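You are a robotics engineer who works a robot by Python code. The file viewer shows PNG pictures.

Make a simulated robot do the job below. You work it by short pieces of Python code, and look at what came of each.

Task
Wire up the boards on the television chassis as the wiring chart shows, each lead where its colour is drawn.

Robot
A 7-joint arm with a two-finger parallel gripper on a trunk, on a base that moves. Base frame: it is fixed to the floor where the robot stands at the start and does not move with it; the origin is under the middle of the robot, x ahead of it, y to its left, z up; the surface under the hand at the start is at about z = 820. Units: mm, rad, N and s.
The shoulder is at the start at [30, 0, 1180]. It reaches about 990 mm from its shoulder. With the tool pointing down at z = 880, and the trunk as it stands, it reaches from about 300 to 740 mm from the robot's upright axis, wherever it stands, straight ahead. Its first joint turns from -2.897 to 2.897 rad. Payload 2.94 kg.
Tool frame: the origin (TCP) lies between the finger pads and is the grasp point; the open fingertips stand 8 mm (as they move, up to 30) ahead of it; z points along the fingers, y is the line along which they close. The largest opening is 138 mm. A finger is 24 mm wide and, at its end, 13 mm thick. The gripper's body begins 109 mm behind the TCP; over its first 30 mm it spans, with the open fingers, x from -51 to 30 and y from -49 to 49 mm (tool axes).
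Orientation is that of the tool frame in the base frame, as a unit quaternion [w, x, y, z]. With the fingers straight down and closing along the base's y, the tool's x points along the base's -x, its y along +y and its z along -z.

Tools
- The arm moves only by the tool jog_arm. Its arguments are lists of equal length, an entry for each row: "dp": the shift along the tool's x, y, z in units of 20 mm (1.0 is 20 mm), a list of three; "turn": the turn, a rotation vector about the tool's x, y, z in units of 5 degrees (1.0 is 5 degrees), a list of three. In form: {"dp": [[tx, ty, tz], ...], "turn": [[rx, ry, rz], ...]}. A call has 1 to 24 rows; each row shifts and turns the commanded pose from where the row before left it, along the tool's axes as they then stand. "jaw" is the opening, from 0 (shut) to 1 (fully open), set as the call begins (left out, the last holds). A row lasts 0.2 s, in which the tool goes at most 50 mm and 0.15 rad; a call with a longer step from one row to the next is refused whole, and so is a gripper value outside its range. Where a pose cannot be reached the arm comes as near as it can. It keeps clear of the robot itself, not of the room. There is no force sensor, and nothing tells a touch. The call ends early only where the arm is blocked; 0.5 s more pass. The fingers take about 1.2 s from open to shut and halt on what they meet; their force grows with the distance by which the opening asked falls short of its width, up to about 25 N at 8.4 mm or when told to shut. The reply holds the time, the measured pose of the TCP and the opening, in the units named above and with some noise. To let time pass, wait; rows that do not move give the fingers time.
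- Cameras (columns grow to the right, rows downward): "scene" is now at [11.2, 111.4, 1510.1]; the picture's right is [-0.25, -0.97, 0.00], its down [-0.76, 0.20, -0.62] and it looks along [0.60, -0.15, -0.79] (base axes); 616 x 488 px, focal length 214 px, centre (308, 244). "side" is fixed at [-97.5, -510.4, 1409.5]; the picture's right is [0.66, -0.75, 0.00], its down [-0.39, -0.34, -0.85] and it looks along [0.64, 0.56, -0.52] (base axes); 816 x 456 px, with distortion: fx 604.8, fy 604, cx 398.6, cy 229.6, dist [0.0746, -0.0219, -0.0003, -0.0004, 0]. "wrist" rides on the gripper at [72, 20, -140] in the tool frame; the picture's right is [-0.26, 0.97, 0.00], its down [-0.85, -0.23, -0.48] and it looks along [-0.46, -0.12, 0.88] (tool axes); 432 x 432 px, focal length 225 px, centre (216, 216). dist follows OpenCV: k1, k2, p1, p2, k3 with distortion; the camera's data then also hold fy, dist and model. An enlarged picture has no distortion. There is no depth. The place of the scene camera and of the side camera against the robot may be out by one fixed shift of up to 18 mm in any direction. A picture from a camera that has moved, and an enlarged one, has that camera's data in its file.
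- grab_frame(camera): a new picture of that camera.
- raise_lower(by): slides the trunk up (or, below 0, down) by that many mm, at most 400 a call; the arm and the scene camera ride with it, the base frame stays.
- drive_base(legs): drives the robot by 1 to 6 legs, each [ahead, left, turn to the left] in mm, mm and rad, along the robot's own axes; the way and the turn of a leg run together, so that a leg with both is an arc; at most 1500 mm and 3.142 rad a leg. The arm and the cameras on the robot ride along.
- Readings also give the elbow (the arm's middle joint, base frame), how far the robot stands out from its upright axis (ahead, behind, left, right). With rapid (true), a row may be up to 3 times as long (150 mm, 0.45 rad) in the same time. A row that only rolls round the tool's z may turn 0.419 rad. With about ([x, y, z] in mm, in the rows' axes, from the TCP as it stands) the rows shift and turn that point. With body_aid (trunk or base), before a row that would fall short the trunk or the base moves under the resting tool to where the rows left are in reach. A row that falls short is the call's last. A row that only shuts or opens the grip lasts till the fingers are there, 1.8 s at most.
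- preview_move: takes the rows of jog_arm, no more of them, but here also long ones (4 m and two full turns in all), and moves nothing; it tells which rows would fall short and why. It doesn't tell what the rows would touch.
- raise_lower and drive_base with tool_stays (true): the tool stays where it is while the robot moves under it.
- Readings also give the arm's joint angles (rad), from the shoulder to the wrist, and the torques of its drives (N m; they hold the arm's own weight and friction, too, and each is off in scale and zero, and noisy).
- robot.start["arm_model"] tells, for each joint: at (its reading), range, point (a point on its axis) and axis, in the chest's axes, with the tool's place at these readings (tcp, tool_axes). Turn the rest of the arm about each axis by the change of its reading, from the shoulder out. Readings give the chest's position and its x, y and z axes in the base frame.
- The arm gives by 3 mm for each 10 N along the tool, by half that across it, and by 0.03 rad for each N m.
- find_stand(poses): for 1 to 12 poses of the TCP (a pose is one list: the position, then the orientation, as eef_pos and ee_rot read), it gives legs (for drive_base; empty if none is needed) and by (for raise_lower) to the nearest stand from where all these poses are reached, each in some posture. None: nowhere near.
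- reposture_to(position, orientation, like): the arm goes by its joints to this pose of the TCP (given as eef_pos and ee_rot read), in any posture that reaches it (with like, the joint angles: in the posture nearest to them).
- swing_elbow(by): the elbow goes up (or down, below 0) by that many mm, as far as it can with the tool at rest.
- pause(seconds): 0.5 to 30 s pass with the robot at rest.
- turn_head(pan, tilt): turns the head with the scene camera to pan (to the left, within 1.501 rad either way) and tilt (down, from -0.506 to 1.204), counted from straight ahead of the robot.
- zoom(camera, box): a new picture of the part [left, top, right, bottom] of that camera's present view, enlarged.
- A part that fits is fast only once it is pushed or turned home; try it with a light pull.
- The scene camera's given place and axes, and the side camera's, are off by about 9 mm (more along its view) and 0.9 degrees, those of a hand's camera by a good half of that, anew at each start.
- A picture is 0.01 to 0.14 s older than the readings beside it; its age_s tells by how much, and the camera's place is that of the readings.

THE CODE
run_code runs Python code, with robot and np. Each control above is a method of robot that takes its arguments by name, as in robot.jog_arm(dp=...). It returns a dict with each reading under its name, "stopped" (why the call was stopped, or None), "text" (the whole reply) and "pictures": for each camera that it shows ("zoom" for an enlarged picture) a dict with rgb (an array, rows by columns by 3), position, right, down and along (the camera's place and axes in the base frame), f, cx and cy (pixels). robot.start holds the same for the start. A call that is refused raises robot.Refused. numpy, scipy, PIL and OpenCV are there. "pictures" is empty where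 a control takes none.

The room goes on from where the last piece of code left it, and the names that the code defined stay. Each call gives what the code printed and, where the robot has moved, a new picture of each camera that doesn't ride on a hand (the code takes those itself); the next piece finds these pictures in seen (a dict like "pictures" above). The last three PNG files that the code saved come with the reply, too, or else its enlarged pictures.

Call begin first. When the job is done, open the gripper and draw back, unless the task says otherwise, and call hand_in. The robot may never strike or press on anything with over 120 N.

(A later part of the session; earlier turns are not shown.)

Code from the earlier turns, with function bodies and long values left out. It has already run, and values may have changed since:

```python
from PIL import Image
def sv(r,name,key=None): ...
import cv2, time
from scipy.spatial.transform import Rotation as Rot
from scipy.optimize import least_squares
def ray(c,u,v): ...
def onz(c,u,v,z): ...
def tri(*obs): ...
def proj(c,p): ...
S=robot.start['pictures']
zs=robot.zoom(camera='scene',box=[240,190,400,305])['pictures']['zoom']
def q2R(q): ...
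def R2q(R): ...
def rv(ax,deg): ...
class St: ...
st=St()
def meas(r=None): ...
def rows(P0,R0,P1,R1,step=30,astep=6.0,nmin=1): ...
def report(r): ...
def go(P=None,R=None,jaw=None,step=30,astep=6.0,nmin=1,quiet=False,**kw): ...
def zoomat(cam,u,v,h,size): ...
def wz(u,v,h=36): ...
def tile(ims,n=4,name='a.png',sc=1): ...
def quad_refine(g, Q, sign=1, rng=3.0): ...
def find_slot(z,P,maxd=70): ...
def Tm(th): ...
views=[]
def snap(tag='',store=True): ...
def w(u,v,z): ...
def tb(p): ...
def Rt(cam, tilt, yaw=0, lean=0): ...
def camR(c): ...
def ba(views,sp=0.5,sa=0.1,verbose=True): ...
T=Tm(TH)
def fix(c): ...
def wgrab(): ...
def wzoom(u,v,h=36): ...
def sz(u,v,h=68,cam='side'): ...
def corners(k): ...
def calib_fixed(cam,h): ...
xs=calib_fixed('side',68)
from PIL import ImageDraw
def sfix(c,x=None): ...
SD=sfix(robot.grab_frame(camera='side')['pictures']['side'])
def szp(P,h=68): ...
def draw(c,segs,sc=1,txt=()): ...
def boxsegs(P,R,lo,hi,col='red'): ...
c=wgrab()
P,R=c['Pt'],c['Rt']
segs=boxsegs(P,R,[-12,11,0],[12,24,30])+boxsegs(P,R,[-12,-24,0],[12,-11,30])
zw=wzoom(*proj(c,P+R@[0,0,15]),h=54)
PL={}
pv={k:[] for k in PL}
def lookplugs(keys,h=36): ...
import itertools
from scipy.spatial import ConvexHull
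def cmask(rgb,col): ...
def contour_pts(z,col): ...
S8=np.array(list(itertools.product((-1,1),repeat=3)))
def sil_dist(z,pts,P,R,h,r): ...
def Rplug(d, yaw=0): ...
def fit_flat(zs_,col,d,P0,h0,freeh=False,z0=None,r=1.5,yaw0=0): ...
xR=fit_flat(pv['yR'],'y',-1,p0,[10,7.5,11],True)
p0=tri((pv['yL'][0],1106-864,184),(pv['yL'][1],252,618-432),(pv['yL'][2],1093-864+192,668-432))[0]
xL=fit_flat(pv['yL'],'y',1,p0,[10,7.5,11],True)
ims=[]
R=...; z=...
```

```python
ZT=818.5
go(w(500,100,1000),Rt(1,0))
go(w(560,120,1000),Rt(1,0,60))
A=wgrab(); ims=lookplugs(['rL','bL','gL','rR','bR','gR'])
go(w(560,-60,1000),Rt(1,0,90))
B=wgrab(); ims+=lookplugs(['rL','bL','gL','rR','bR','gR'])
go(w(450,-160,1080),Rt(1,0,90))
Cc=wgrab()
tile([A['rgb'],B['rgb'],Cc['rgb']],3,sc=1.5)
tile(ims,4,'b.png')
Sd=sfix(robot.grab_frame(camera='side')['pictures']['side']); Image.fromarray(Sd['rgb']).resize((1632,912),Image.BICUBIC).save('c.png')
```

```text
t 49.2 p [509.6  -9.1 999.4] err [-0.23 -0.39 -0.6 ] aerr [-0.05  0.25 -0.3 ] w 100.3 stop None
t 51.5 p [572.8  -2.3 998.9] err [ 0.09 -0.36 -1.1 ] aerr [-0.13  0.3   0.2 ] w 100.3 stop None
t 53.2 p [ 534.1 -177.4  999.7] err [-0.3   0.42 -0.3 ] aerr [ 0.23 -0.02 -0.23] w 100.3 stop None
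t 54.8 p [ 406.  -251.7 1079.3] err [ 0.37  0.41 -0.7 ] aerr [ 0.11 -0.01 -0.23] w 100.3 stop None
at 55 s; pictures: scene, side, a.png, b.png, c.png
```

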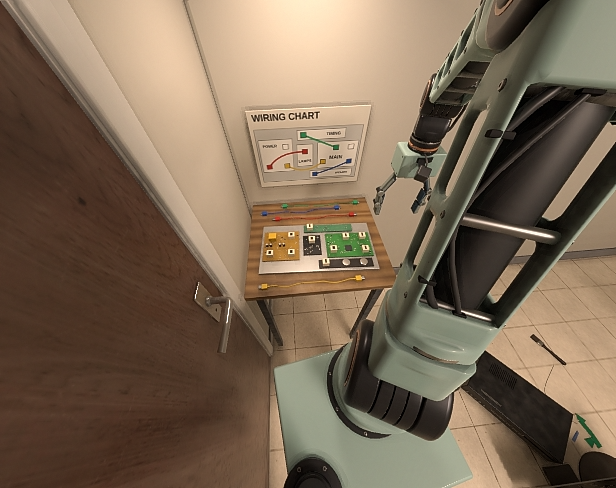

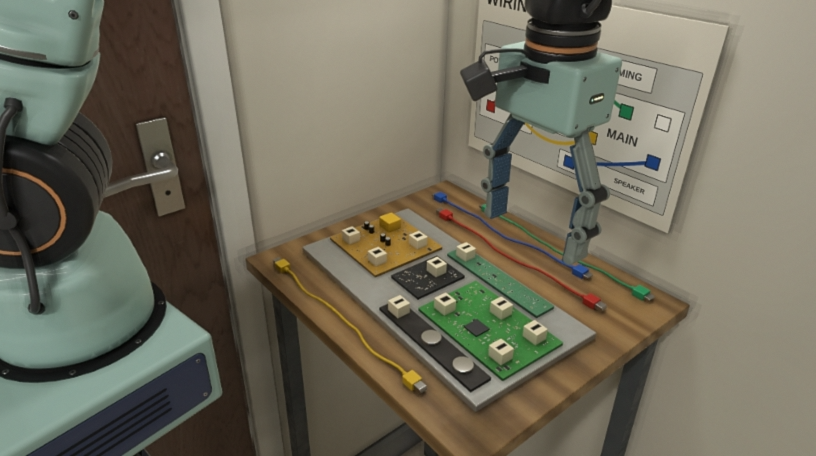

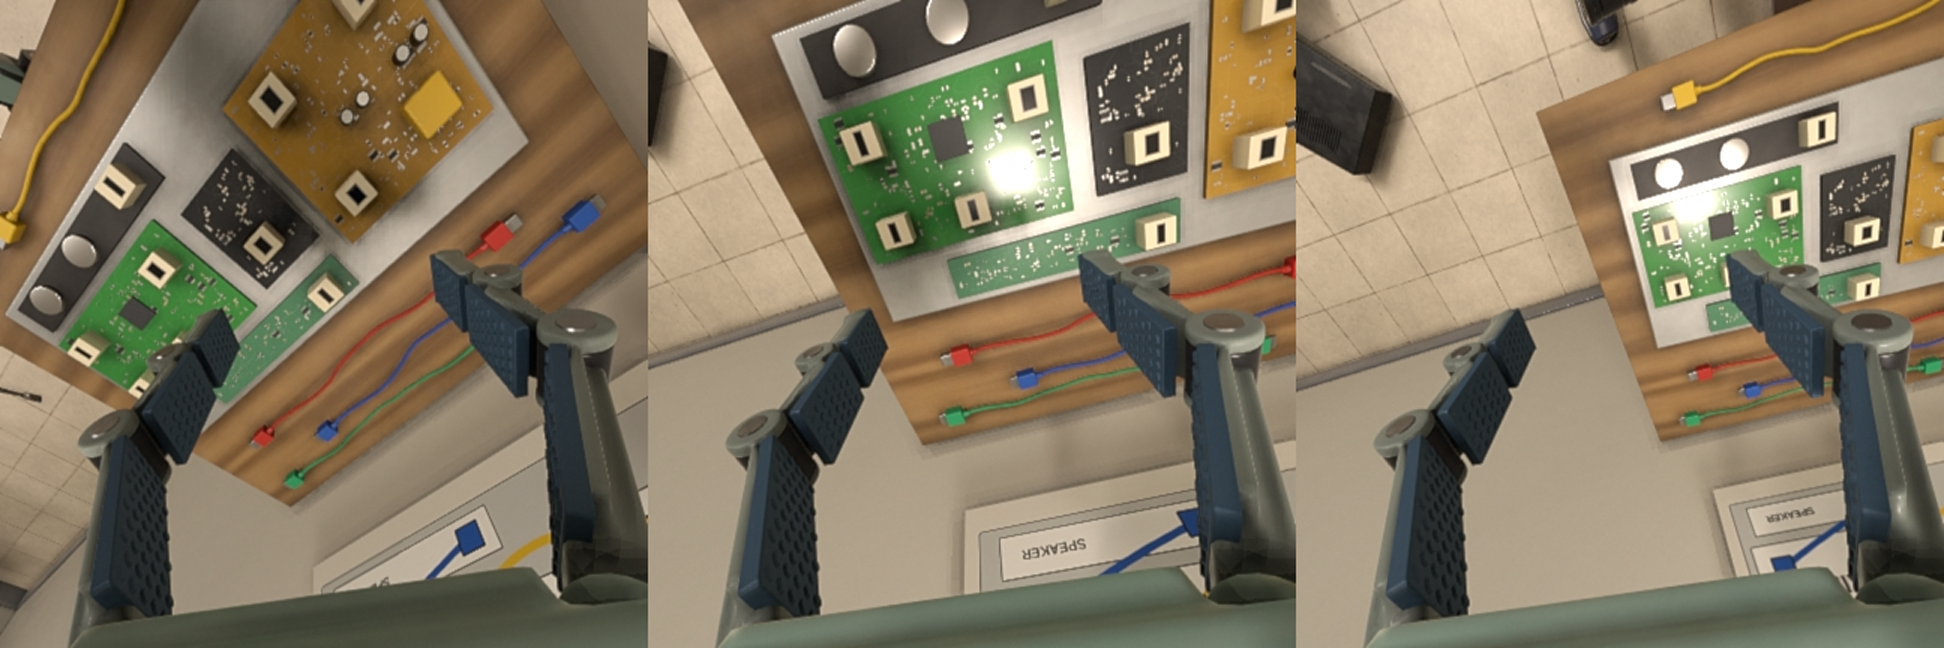

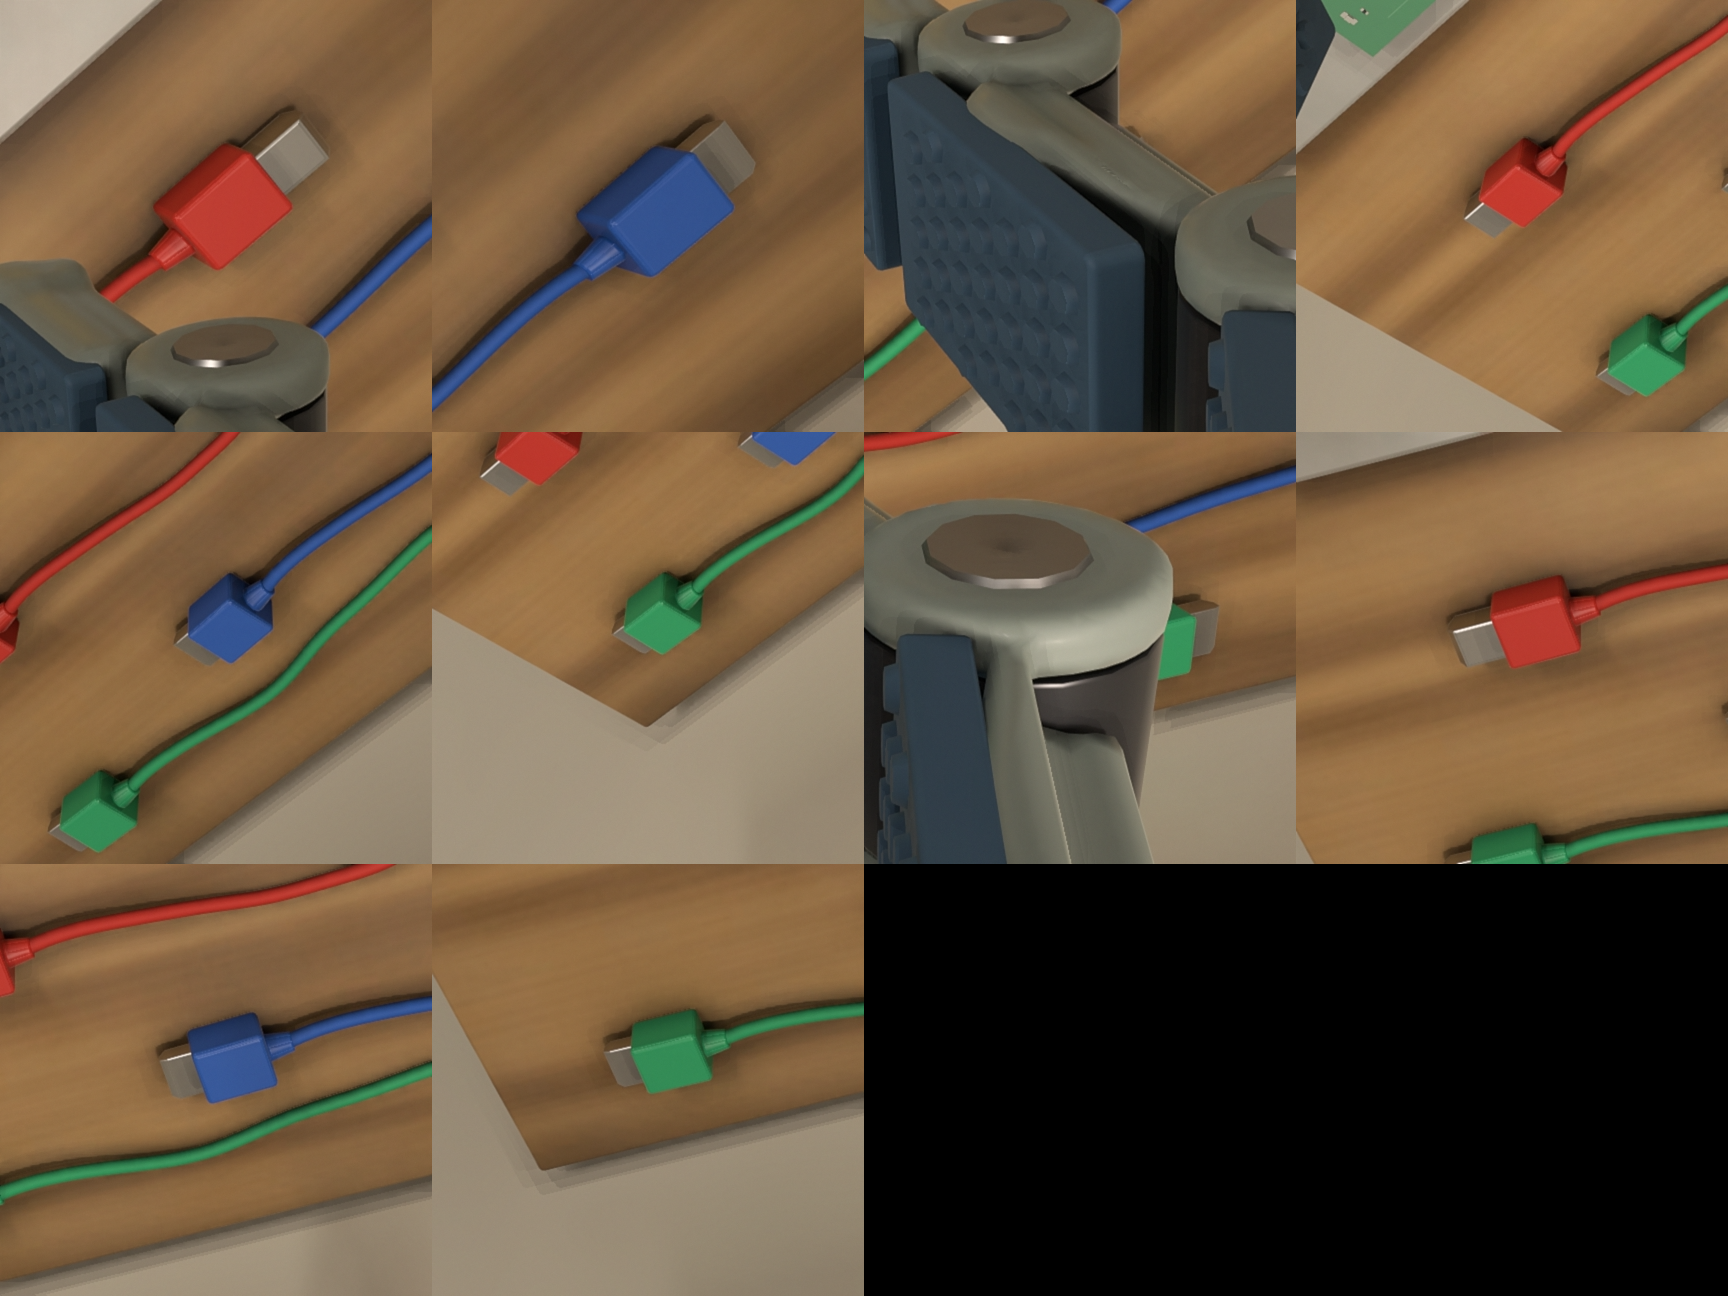

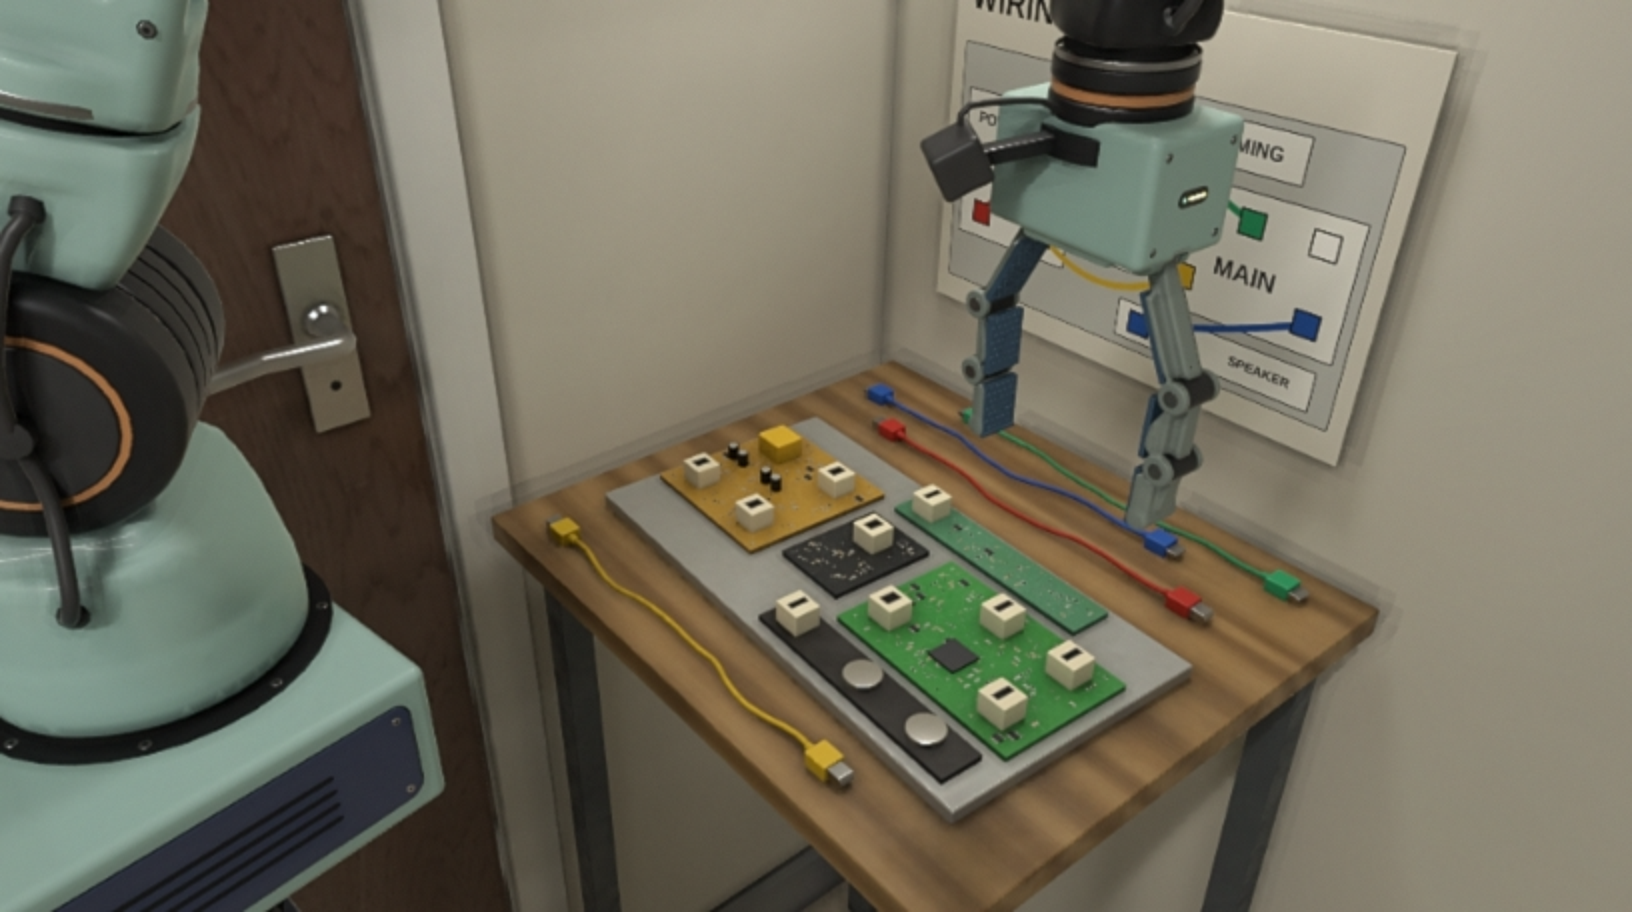

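```python
for n,a in dict(tFL=(493,518),tBL=(893,363),tBR=(1378,610),chFL=(607,493),chFR=(950,806),chBR=(1190,665)).items():
    print(n,tb(onz(Sd,a[0]/2,a[1]/2,ZT if n[0]=='t' else ZT+12)))
p,e=tri((Sd,1336/2,465/2),(B,(966-648)/1.5,510/1.5),(Cc,(1714-1296)/1.5,490/1.5),(A,314/1.5,567/1.5)); print('chart BR',tb(p),e)
print('tBR',tb(tri((Sd,689,305),(B,(922-648)/1.5,444/1.5),(Cc,(1660-1296)/1.5,441/1.5),(A,291/1.5,506/1.5))[0]))
v5=fix(views[5]['W']); v6=fix(views[6]['W']); v11=fix(views[11]['W'])
# wall corner: intersect vertical planes
def vline(obs):
    A_=[];b_=[]
    for c,u,v in obs:
        o,d=ray(c,u,v); n=np.array([-d[1],d[0]]);n/=np.linalg.norm(n);A_.append(n);b_.append(n@o[:2])
    p=np.linalg.lstsq(np.array(A_),np.array(b_),rcond=None)[0]; return tb(np.r_[p,0]),np.array(A_)@p-b_
print('wall corner',vline([(Sd,888/2,200/2),(v6,995-864,330),(fix(views[7]['W']),1427-1296,330),(fix(views[2]['W']),1095-864,380)]))
print('frame edge',vline([(Sd,480/2,260/2),(fix(views[7]['W']),1638-1296,280),(v6,1245-864,300)]))
HB=np.array([9,7,10.])
sel=dict(rL=[0],bL=[0],gL=[],rR=[0,1],bR=[0,1],gR=[0,1])
print({k:len(v) for k,v in pv.items()})
PF={'yR':xR,'yL':xL}
for k in sel:
    z=szp(PL[k]); zs_=[pv[k][i] for i in sel[k]]+[z]
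    if k=='gL': continue
    m=cmask(z['rgb'],k[0]).astype(np.uint8); m=cv2.erode(m,np.ones((17,17),np.uint8)); n,lab,stt,cen=cv2.connectedComponentsWithStats(m); i=1+np.argmin(np.linalg.norm(cen[1:]-proj(z,PL[k]),axis=1))
    p0=onz(z,*cen[i],ZT+7); print(k,end=' ')
    PF[k]=fit_flat(zs_,k[0],1 if k[1]=='L' else -1,p0,HB,True,z0=ZT+7); PL[k]=PF[k][:3]
print('gL',tb(onz(fix(S['wrist']),332,274,ZT+7)),tb(onz(fix(views[1]['W']),735-432,277,ZT+7)))
```

```text
tFL [303.42 320.29 818.5 ]
tBL [767.39 343.15 818.5 ]
tBR [ 798.99 -189.89  818.5 ]
chFL [392.21 281.31 830.5 ]
chFR [ 393.88 -153.44  830.5 ]
chBR [ 619.41 -155.93  830.5 ]
chart BR [ 791.69 -131.18  920.91] [1.7, 0.5, 1.1, 0.8]
tBR [ 797.11 -190.8   818.33]
wall corner (array([649.69, 207.34,   0.  ]), array([-12.94, -14.96,  20.44,   7.67]))
frame edge (array([322.24, 311.62,   0.  ]), array([-0.88,  6.78, -6.12]))
{'yL': 3, 'yR': 3, 'rL': 1, 'rR': 2, 'bL': 1, 'bR': 2, 'gL': 2, 'gR': 2}
rL fit [665.91 225.09 825.5 ] yaw 1.9 h [ 8.58  7.23 10.  ] mad 0.06 [251, 97]
bL fit [702.31 285.59 825.5 ] yaw 3.9 h [8.42 7.12 9.99] mad 0.06 [275, 88]
rR fit [ 676.12 -104.87  827.4 ] yaw 2.2 h [9.25 6.17 9.39] mad 0.1 [121, 166, 148]
bR fit [726.25 -43.79 825.5 ] yaw 4.4 h [7.83 7.63 9.78] mad 0.1 [52, 161, 80]
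gR fit [ 756.91 -134.95  825.5 ] yaw 1.0 h [ 8.13  7.31 10.17] mad 0.15 [58, 144, 133]
gL [750.1  201.71 825.5 ] [749.8  198.04 825.5 ]
at 55 s; pictures: 244_zoom.png, 245_zoom.png, 246_zoom.png
```

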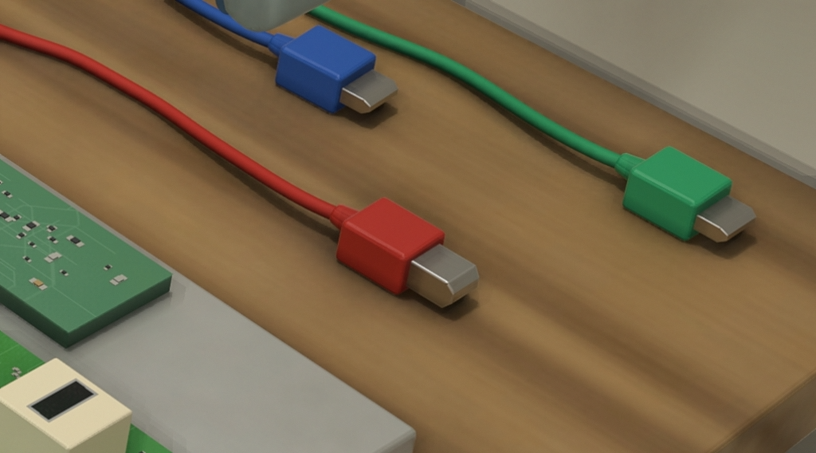

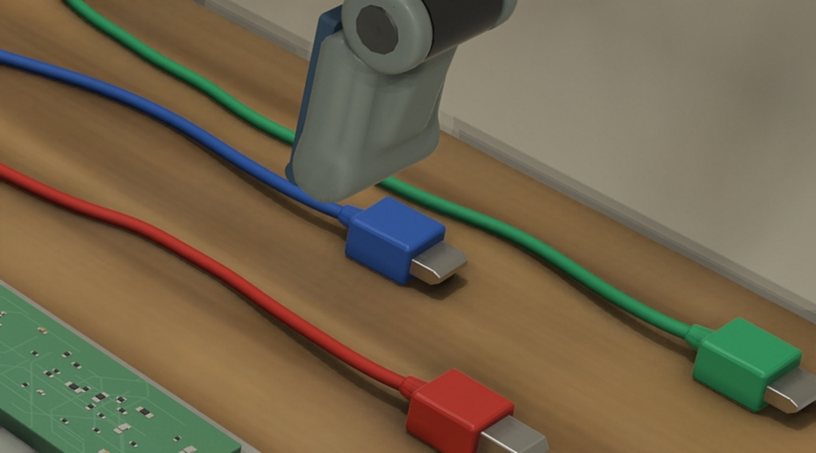

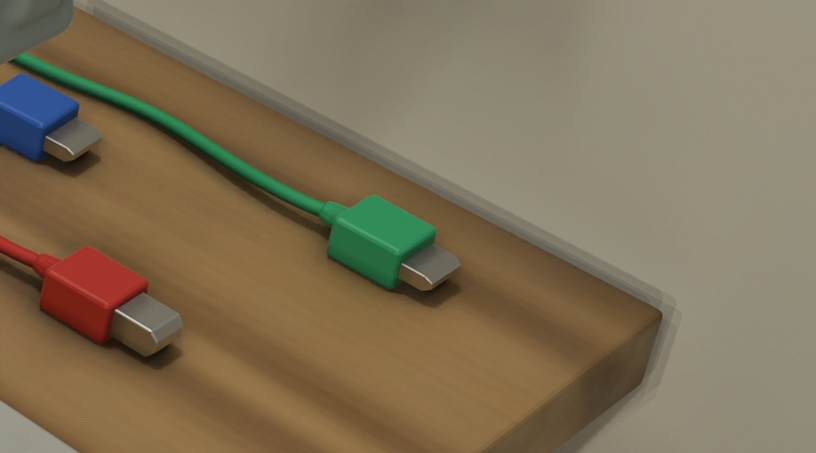

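```python
AM=robot.start['arm_model']
def fk(q,chest):
    pts=np.array(AM['point'],float);ax=np.array(AM['axis'],float);ax/=np.linalg.norm(ax,axis=1)[:,None]
    R=np.eye(3);t=np.zeros(3);J=[];Ax=[]
    for i in range(7):
        J.append(R@pts[i]+t+chest);Ax.append(R@ax[i])
        Ri=Rot.from_rotvec(ax[i]*(q[i]-AM['at'][i])).as_matrix(); t=t+R@(pts[i]-Ri@pts[i]); R=R@Ri
    return R@np.array(AM['tcp'])+t+chest, R@np.array(AM['tool_axes']).T, np.array(J),np.array(Ax)
r=st.last; print(fk(r['joint angles'],np.array(r['chest position']))[0],r['eef_pos'],st.P)
def wall_clear(p):
    q=tb(p); return np.array([792-(q[1]+131)*0.056-q[0], 320+(q[0]-303)*0.05-q[1]])
def info():
    r=st.last; P,R,J,Ax=fk(r['joint angles'],np.array(r['chest position']))
    print('q',r['joint angles'],'wrist',tb(J[5]),'clear(back,left) wrist',wall_clear(J[5]),'elbow',wall_clear(J[3]),'chest z',r['chest position'][2])
AL=60
def plug_in_tool(al=AL,s=-2.0,hA=1.8):
    a=np.radians(al); up=np.array([np.sin(a),0,-np.cos(a)]); td=np.array([np.cos(a),0,np.sin(a)])
    c=np.array([-11.5,0,29.0])+(7-hA)*up-s*td; X=np.array([0,1.,0])
    return c,np.stack([X,np.cross(td,X),td],1)
def grasp_pose(Pp,d,yaw,al=AL,lean=0,**k):
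    R=Rt(d,d*al,yaw,lean); c,_=plug_in_tool(al,**k); return Pp-R@c,R
def prev(*poses):
    dp=[];tu=[];P0,R0=st.P,st.R
    for P,R in poses:
        a,b=rows(P0,R0,P,R,step=150,astep=45); dp+=a;tu+=b;P0,R0=P,R
    r=robot.preview_move(dp=dp,turn=tu); print(len(dp),r['text'])
Pg,Rg=grasp_pose(w(676,-105,ZT+7),-1,3); print(tb(Pg),tb(Pg+Rg@[0,0,-272]))
prev((w(560,-60,1000),Rt(-1,0,3)),(Pg+[0,0,60],Rg),(Pg,Rg))
Pg,Rg=grasp_pose(w(666,225,ZT+7),1,3)
prev((w(560,60,1000),Rt(1,0,3)),(Pg+[0,0,60],Rg),(Pg,Rg))
Pg,Rg=grasp_pose(w(702,286,ZT+7),1,3)
prev((w(560,60,1000),Rt(1,0,3)),(Pg+[0,0,60],Rg),(Pg,Rg))
Pg,Rg=grasp_pose(w(356,-74,ZT+7),-1,3)
prev((w(400,-60,1000),Rt(-1,0,3)),(Pg+[0,0,60],Rg),(Pg,Rg))
```

```text
[ 405.04 -253.32 1079.47] [406.0, -251.7, 1079.3] [ 405.63 -252.11 1080.  ]
[674.88 -83.66 844.76] [662.55 151.57 980.76]
6 every row is in reach
5 every row is in reach
5 every row is in reach
6 every row is in reach
at 55 s; pictures: scene, side
```

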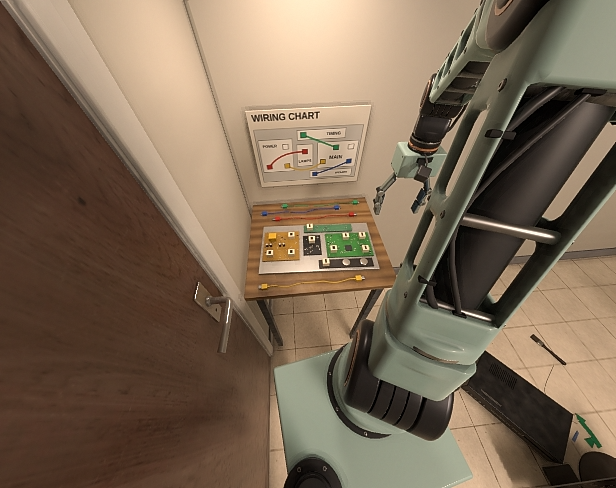

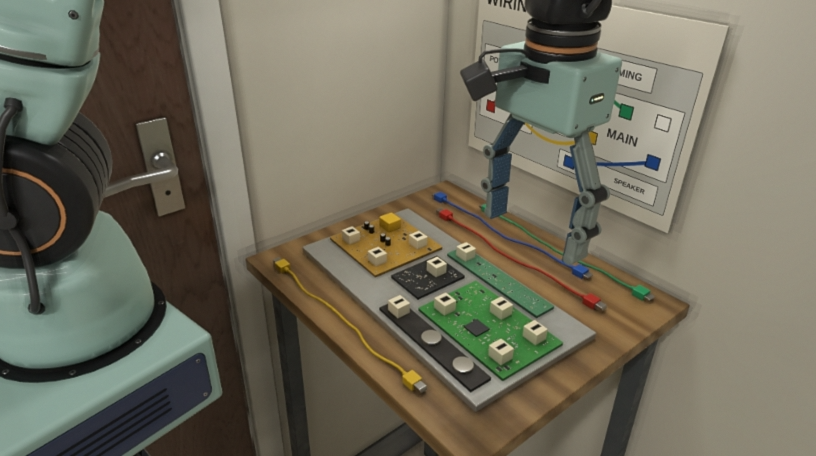

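```python
go(w(560,-60,1000),Rt(-1,0,3),jaw=32/138); info()
go(w(600,-80,960),Rt(-1,-35,3)); info()
Pg,Rg=grasp_pose(w(676,-105,ZT+7),-1,3)
go(Pg+[0,0,50],Rg); info()
c=wgrab(); zw=wzoom(*proj(c,PL['rR'])); z=szp(PL['rR'])
x=fit_flat([zw,z],'r',-1,w(676,-105,ZT+7),HB,False,yaw0=3)
x1=fit_flat([zw],'r',-1,w(676,-105,ZT+7),HB,False,yaw0=3)
def plugsegs(P,R,col='r'):
    tw,tt,tl=(6,4,12.5) if col in'ry' else (7,2.3,9)
    return boxsegs(P,R,-HB,HB,'white')+boxsegs(P,R,[-tw,-tt,10],[tw,tt,10+tl],'cyan')
def fsegs(c,wd): return boxsegs(c['Pt'],c['Rt'],[-11.5,wd/2,0],[11.5,wd/2+13,29],'yellow')+boxsegs(c['Pt'],c['Rt'],[-11.5,-wd/2-13,0],[11.5,-wd/2,29],'yellow')
zf=wzoom(*proj(c,c['Pt']+c['Rt']@[0,0,20]),h=48)
tile([c['rgb'],draw(zw,plugsegs(x[:3],Rplug(-1,x[3]))),draw(zf,fsegs(c,32))],3,sc=1.4)
```

```text
t 58.4 p [ 534.6 -178.8 1000. ] err [ 0.2  -0.98  0.  ] aerr [-0.05  0.41  0.12] w 31.6 stop None
q [0.614, 0.651, 0.391, 1.593, -0.29, 0.962, -1.538] wrist [ 563.37  -60.49 1271.67] clear(back,left) wrist [224.68 393.5 ] elbow [529.92 394.86] chest z 1180.0
t 60.1 p [ 570.1 -207.3  959.6] err [ 0.88 -1.43 -0.4 ] aerr [-0.    0.21 -0.3 ] w 31.6 stop None
q [0.129, 0.836, 0.052, 1.487, -0.777, 1.037, -1.012] wrist [ 594.39   73.6  1182.07] clear(back,left) wrist [186.15 260.97] elbow [464.51 288.81] chest z 1180.0
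t 61.6 p [ 641.  -227.3  892.9] err [-0.61 -1.91 -1.86] aerr [0.02 0.35 0.  ] w 31.6 stop None
q [-0.063, 1.351, -0.122, 0.913, -0.942, 1.323, -0.923] wrist [ 664.13  149.43 1029.72] clear(back,left) wrist [112.16 188.62] elbow [403.   223.78] chest z 1180.0
fit [ 676.04 -103.37  826.7 ] yaw 2.3 h [ 9.  7. 10.] mad 0.07 [270, 66]
fit [ 676.96 -106.55  821.25] yaw 1.8 h [ 9.  7. 10.] mad 0.04 [274]
at 62 s; pictures: scene, side, a.png
```

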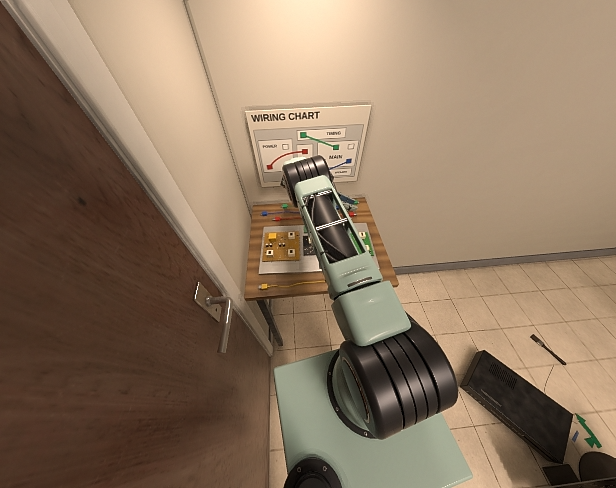

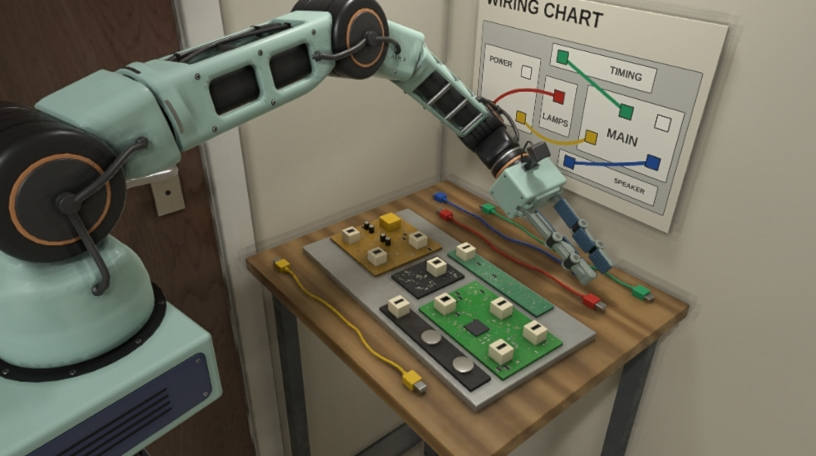

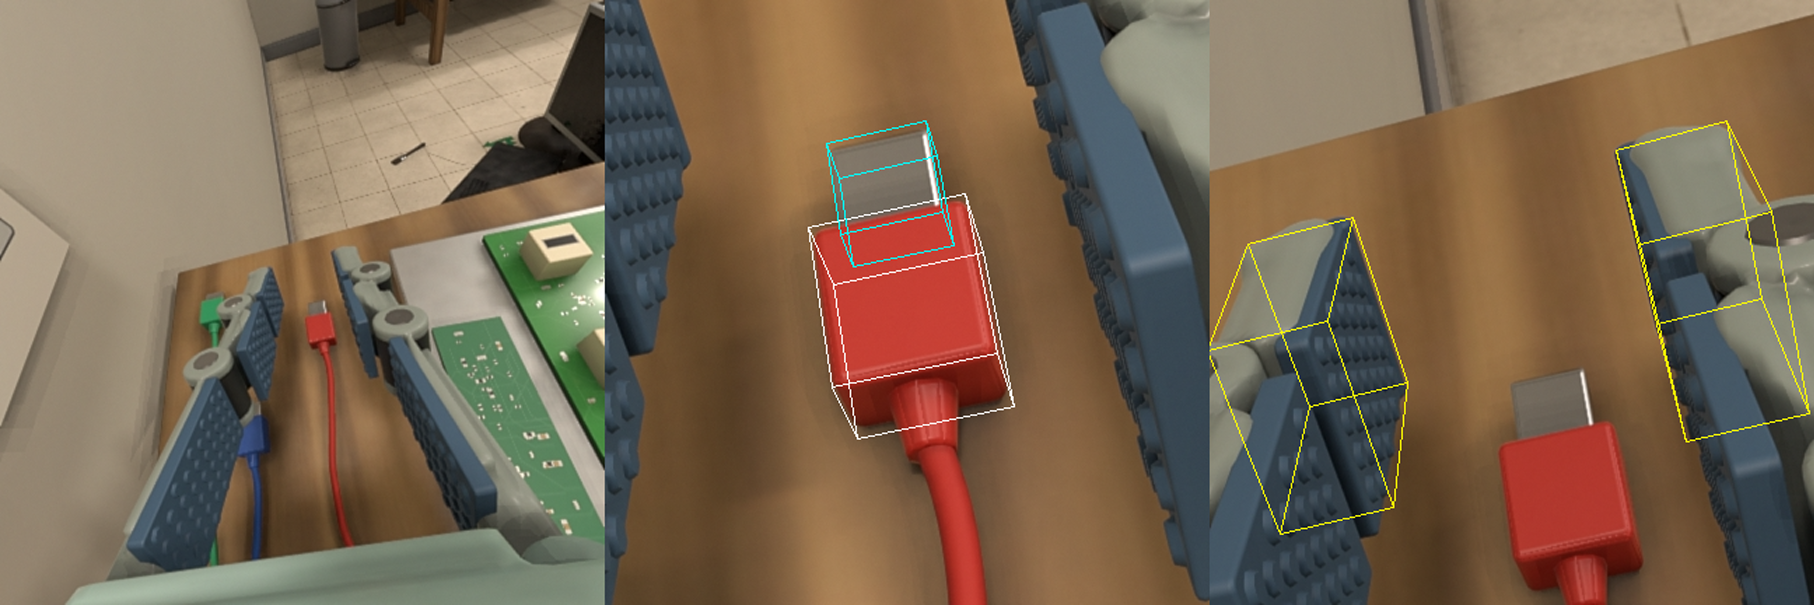

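```python
def est():
    c=wgrab(); return (c['Pt']+meas()[0])/2,c
def goc(P,R,tol=0.8,**k):
    # go, with the last known offset between command and reading taken out
    go(np.array(P)-st.off,R,quiet=True,**k); p,c=est(); e=p-P
    st.off=0.5*st.off+0.5*(p-st.P)
    print('at',tb(p),'err',tb(e),'off',tb(st.off),'aerr',tb(np.degrees(Rot.from_matrix(c['Rt']@R.T).as_rotvec())),'w',st.last['grip_width'],'stop',st.last['stopped']); return c
st.off=est()[0]-st.P
Pp=w(676.1,-104.2,ZT+7); Pg,Rg=grasp_pose(Pp,-1,2.2)
c=goc(Pg+[0,0,15],Rg,jaw=30/138)
c=goc(Pg+[0,0,4],Rg,step=5)
def gview(Pp,Rp,col,wd,name='a.png'):
    c=wgrab(); zw=wzoom(*proj(c,Pp)); z=szp(Pp)
    sg=plugsegs(Pp,Rp,col)+fsegs(c,wd)
    tile([zw['rgb'],z['rgb'],draw(zw,sg),draw(z,sg)],2,name); return zw,z
zw,z=gview(Pp,Rplug(-1,2.2),'r',30)
```

```text
at [675.   -81.91 859.49] err [-0.28  0.94 -0.27] off [-1.18 -0.75 -1.69] aerr [-0.18  0.29 -0.01] w 29.6 stop None
at [675.28 -81.79 849.5 ] err [0.   1.06 0.74] off [-1.17 -0.22 -1.32] aerr [-0.13  0.3  -0.13] w 29.6 stop None
at 63 s; pictures: scene, side, a.png
```

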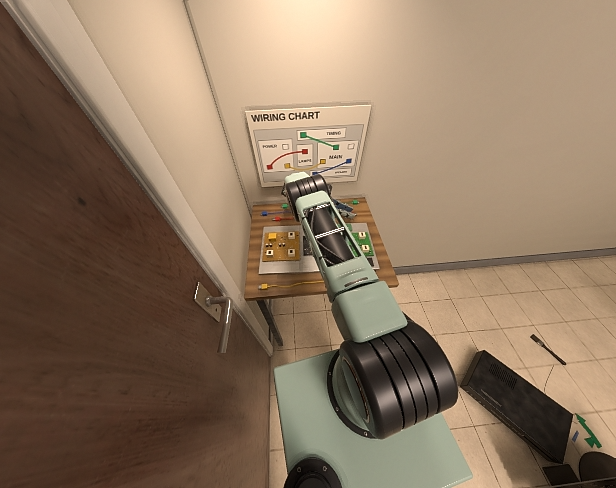

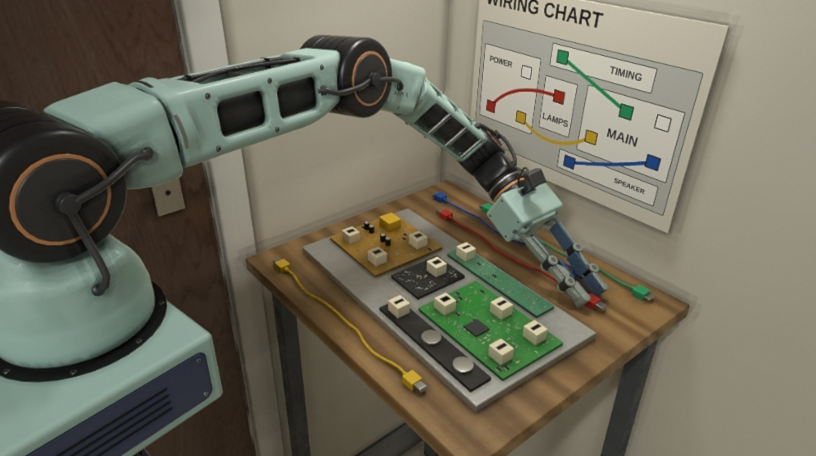

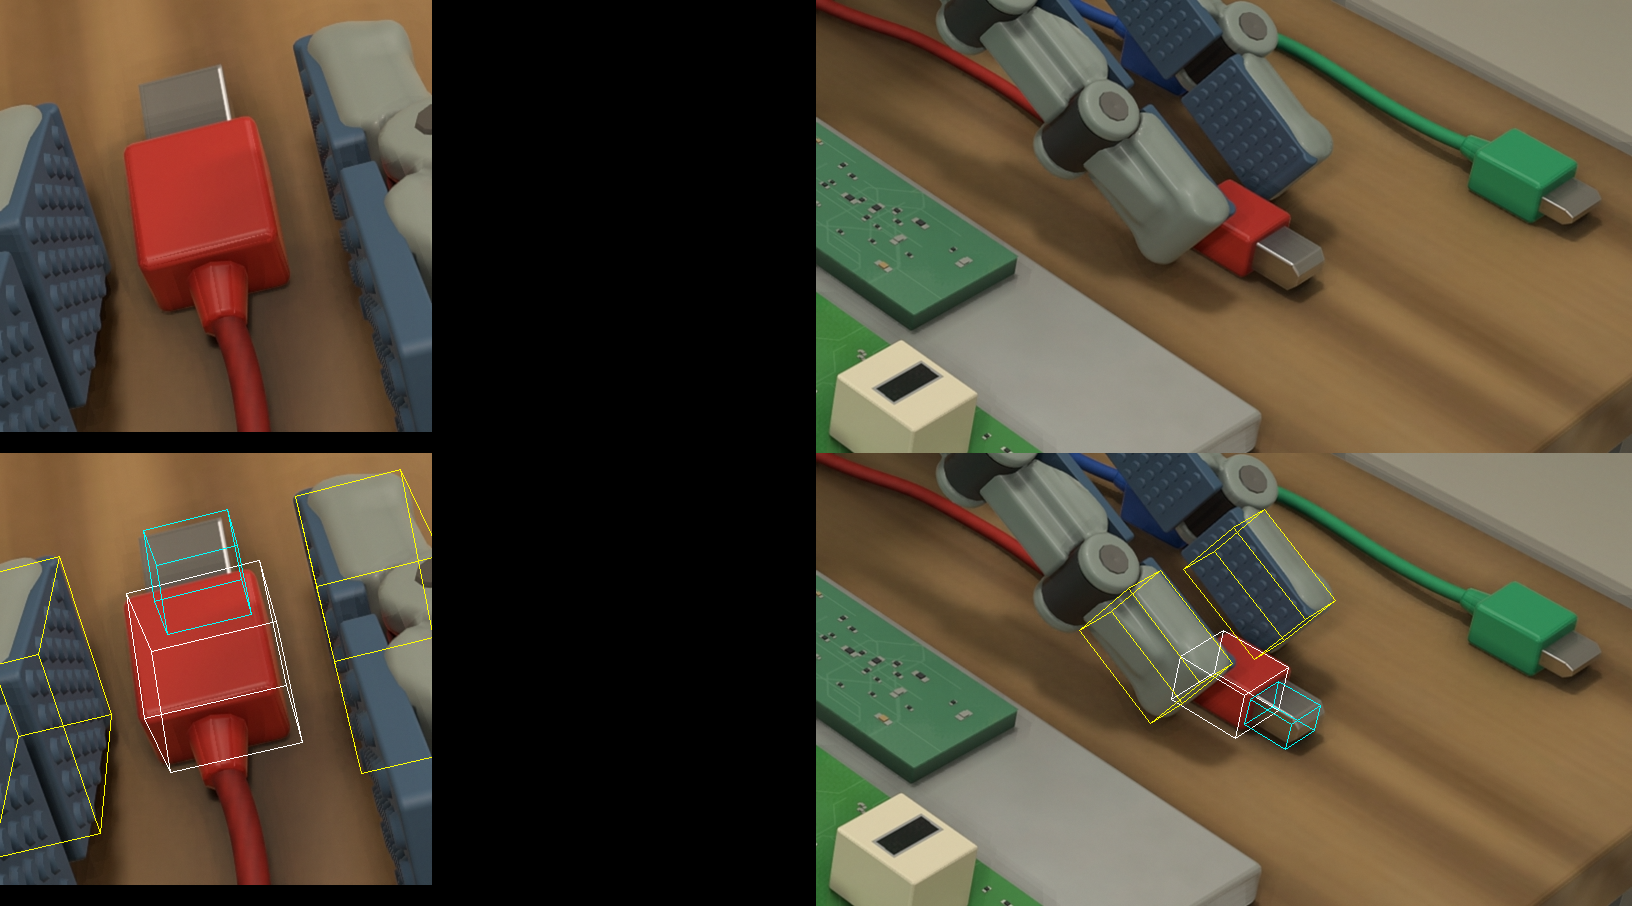

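```python
ZT=819.3
Pp=w(676.3,-103.8,ZT+7); Pg,Rg=grasp_pose(Pp,-1,2.2)
c=goc(Pg,Rg,step=3); print(st.last['joint torques'])
def grip(mm,n=3):
    r=robot.jog_arm(dp=[[0,0,0]]*n,turn=[[0,0,0]]*n,jaw=mm/138); st.last=r; print('width',r['grip_width'],r['stopped']); return r
grip(17.5); grip(0); print(st.last['joint torques'])
a=szp(Pp)
c=goc(Pg+[0,0,25],Rg,step=8)
cp,Rp=plug_in_tool()
zw,z=gview(c['Pt']+c['Rt']@cp,c['Rt']@Rp,'r',18)
Image.fromarray(a['rgb']).save('b.png')
```

```text
at [675.8  -82.19 845.43] err [ 0.32  0.26 -0.13] off [-1.01 -0.08 -1.38] aerr [-0.15  0.21 -0.09] w 29.6 stop None
[0.03, -23.7, -2.34, -6.88, -1.19, 0.99, 0.03]
width 18.0 None
width 18.0 None
[-0.05, -23.5, -2.22, -6.96, -1.13, 1.01, -0.01]
at [675.67 -83.22 870.82] err [ 0.19 -0.77  0.26] off [-0.92 -0.47 -1.25] aerr [-0.13  0.18 -0.08] w 18.0 stop None
at 67 s; pictures: scene, side, a.png, b.png
```

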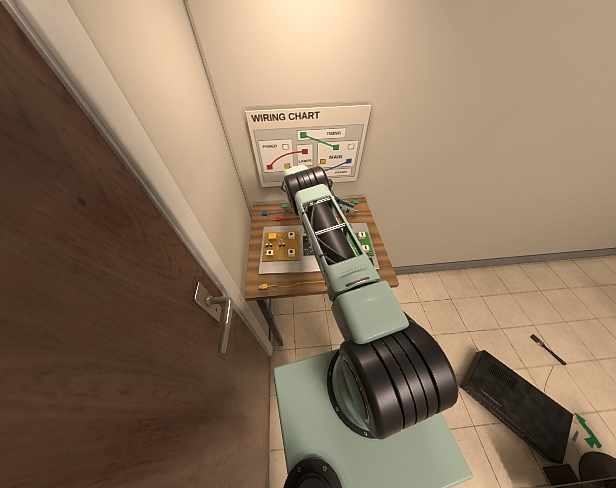

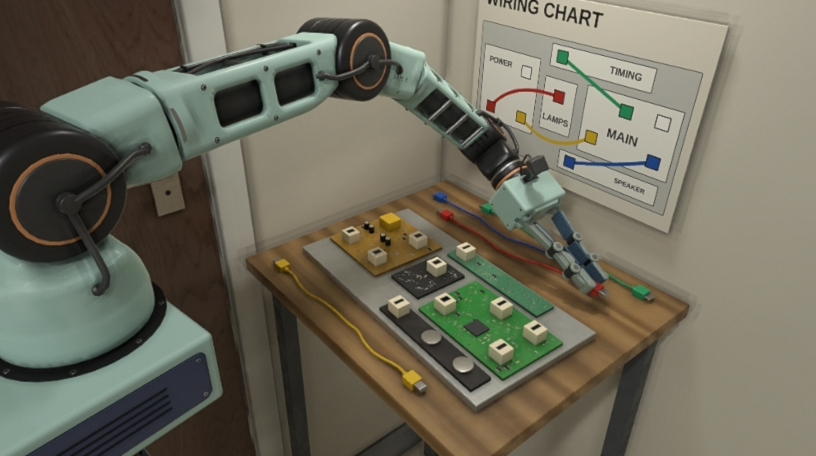

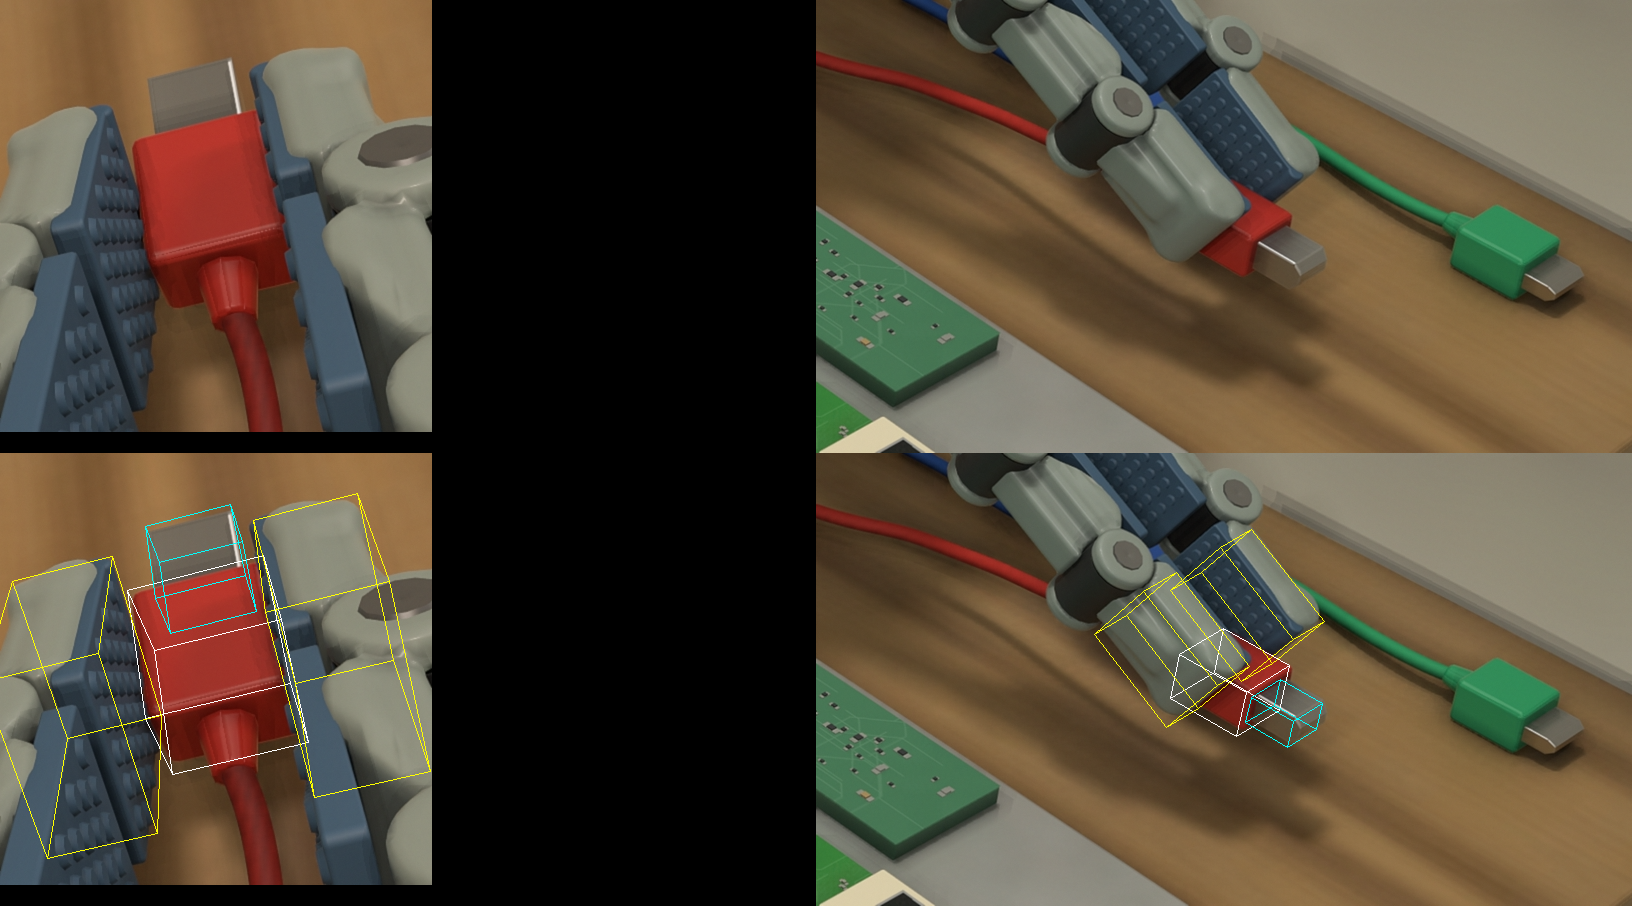

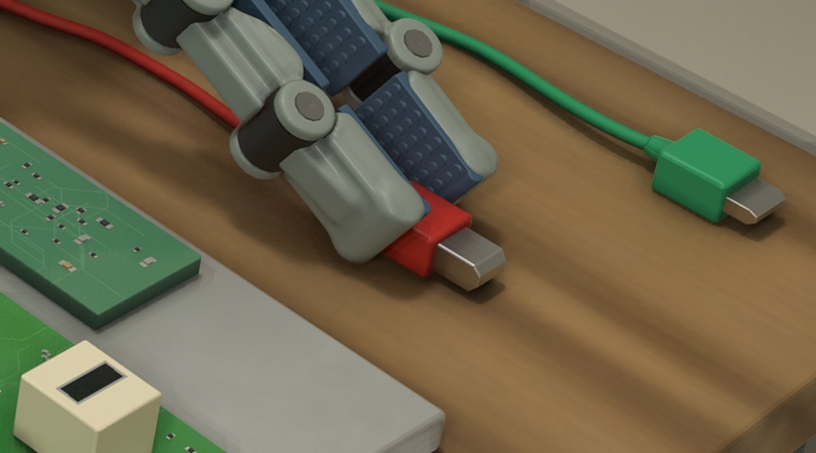

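```python
st.cp,st.Rp=plug_in_tool()
def path(wps,step=20,astep=5,jaw=None,pt=None):
    # wps: (point position, tool orientation); point = held plug centre
    pt=st.cp if pt is None else pt
    P0,R0=st.P,st.R; A=P0+R0@pt; seq=[]
    for B,R1 in wps:
        B=np.array(B,float)-st.off; wv=Rot.from_matrix(R0.T@R1).as_rotvec()
        n=int(max(1,np.ceil(np.linalg.norm(B-A)/step),np.ceil(np.degrees(np.linalg.norm(wv))/astep)))
        for i in range(1,n+1):
            R=R0@Rot.from_rotvec(wv*i/n).as_matrix(); seq.append((A+(B-A)*i/n-R@pt,R))
        A,R0=B,R1
    for i in range(0,len(seq),24):
        dp=[];tu=[];P,R=st.P,st.R
        for P1,R1 in seq[i:i+24]:
            dp.append((R.T@(P1-P)/20).tolist()); tu.append((np.degrees(Rot.from_matrix(R.T@R1).as_rotvec())/5).tolist()); P,R=P1,R1
        a=dict(dp=dp,turn=tu)
        if jaw is not None: a['jaw']=jaw/138
        r=robot.jog_arm(**a); st.last=r
        if r['stopped']:
            print('STOPPED',r['text']); st.P,st.R=meas(r); st.off=np.zeros(3); raise RuntimeError('stopped')
        st.P,st.R=P,R
    p,c=est(); o=p-st.P
    print('pt',tb(p+c['Rt']@pt),'dev',tb(o-st.off),'aerr',tb(np.degrees(Rot.from_matrix(c['Rt']@st.R.T).as_rotvec())),'w',r['grip_width'],'tq',r['joint torques'])
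    st.lastoff=o
    return c
def overview(name='a.png',P=None,h=190):
    z=szp(w(540,60,870) if P is None else P,h); c=wgrab(); tile([z['rgb'],c['rgb']],2,name); return z,c
path([(w(650,-70,890),Rt(-1,-50)),(w(600,-20,925),Rt(-1,-15))]); info(); overview('a.png')
path([(w(545,40,925),Rt(-1,30)),(w(524.5,81.4,905),Rt(-1,30))]); info(); overview('b.png');
```

```text
pt [600.77 -19.31 925.22] dev [0.94 0.66 0.22] aerr [ 0.08  0.33 -0.16] w 18.0 tq [-0.33, -19.96, 1.51, -7.39, -0.28, 0.32, -0.02]
q [0.304, 0.805, 0.258, 1.452, -0.534, 1.002, -1.161] wrist [ 603.85   52.33 1216.06] clear(back,left) wrist [177.88 282.71] elbow [472.59 329.97] chest z 1177.6
pt [526.1   81.4  905.34] dev [1.56 0.13 0.45] aerr [-0.33 -0.07 -0.03] w 18.0 tq [-0.07, -16.49, 5.92, -5.43, 0.69, 0.17, -0.02]
q [0.894, 0.876, 0.71, 1.768, -0.017, 0.721, -1.71] wrist [ 526.84  -72.3  1161.82] clear(back,left) wrist [261.88 403.49] elbow [521.33 478.36] chest z 1177.6
at 73 s; pictures: scene, side, a.png, b.png
```

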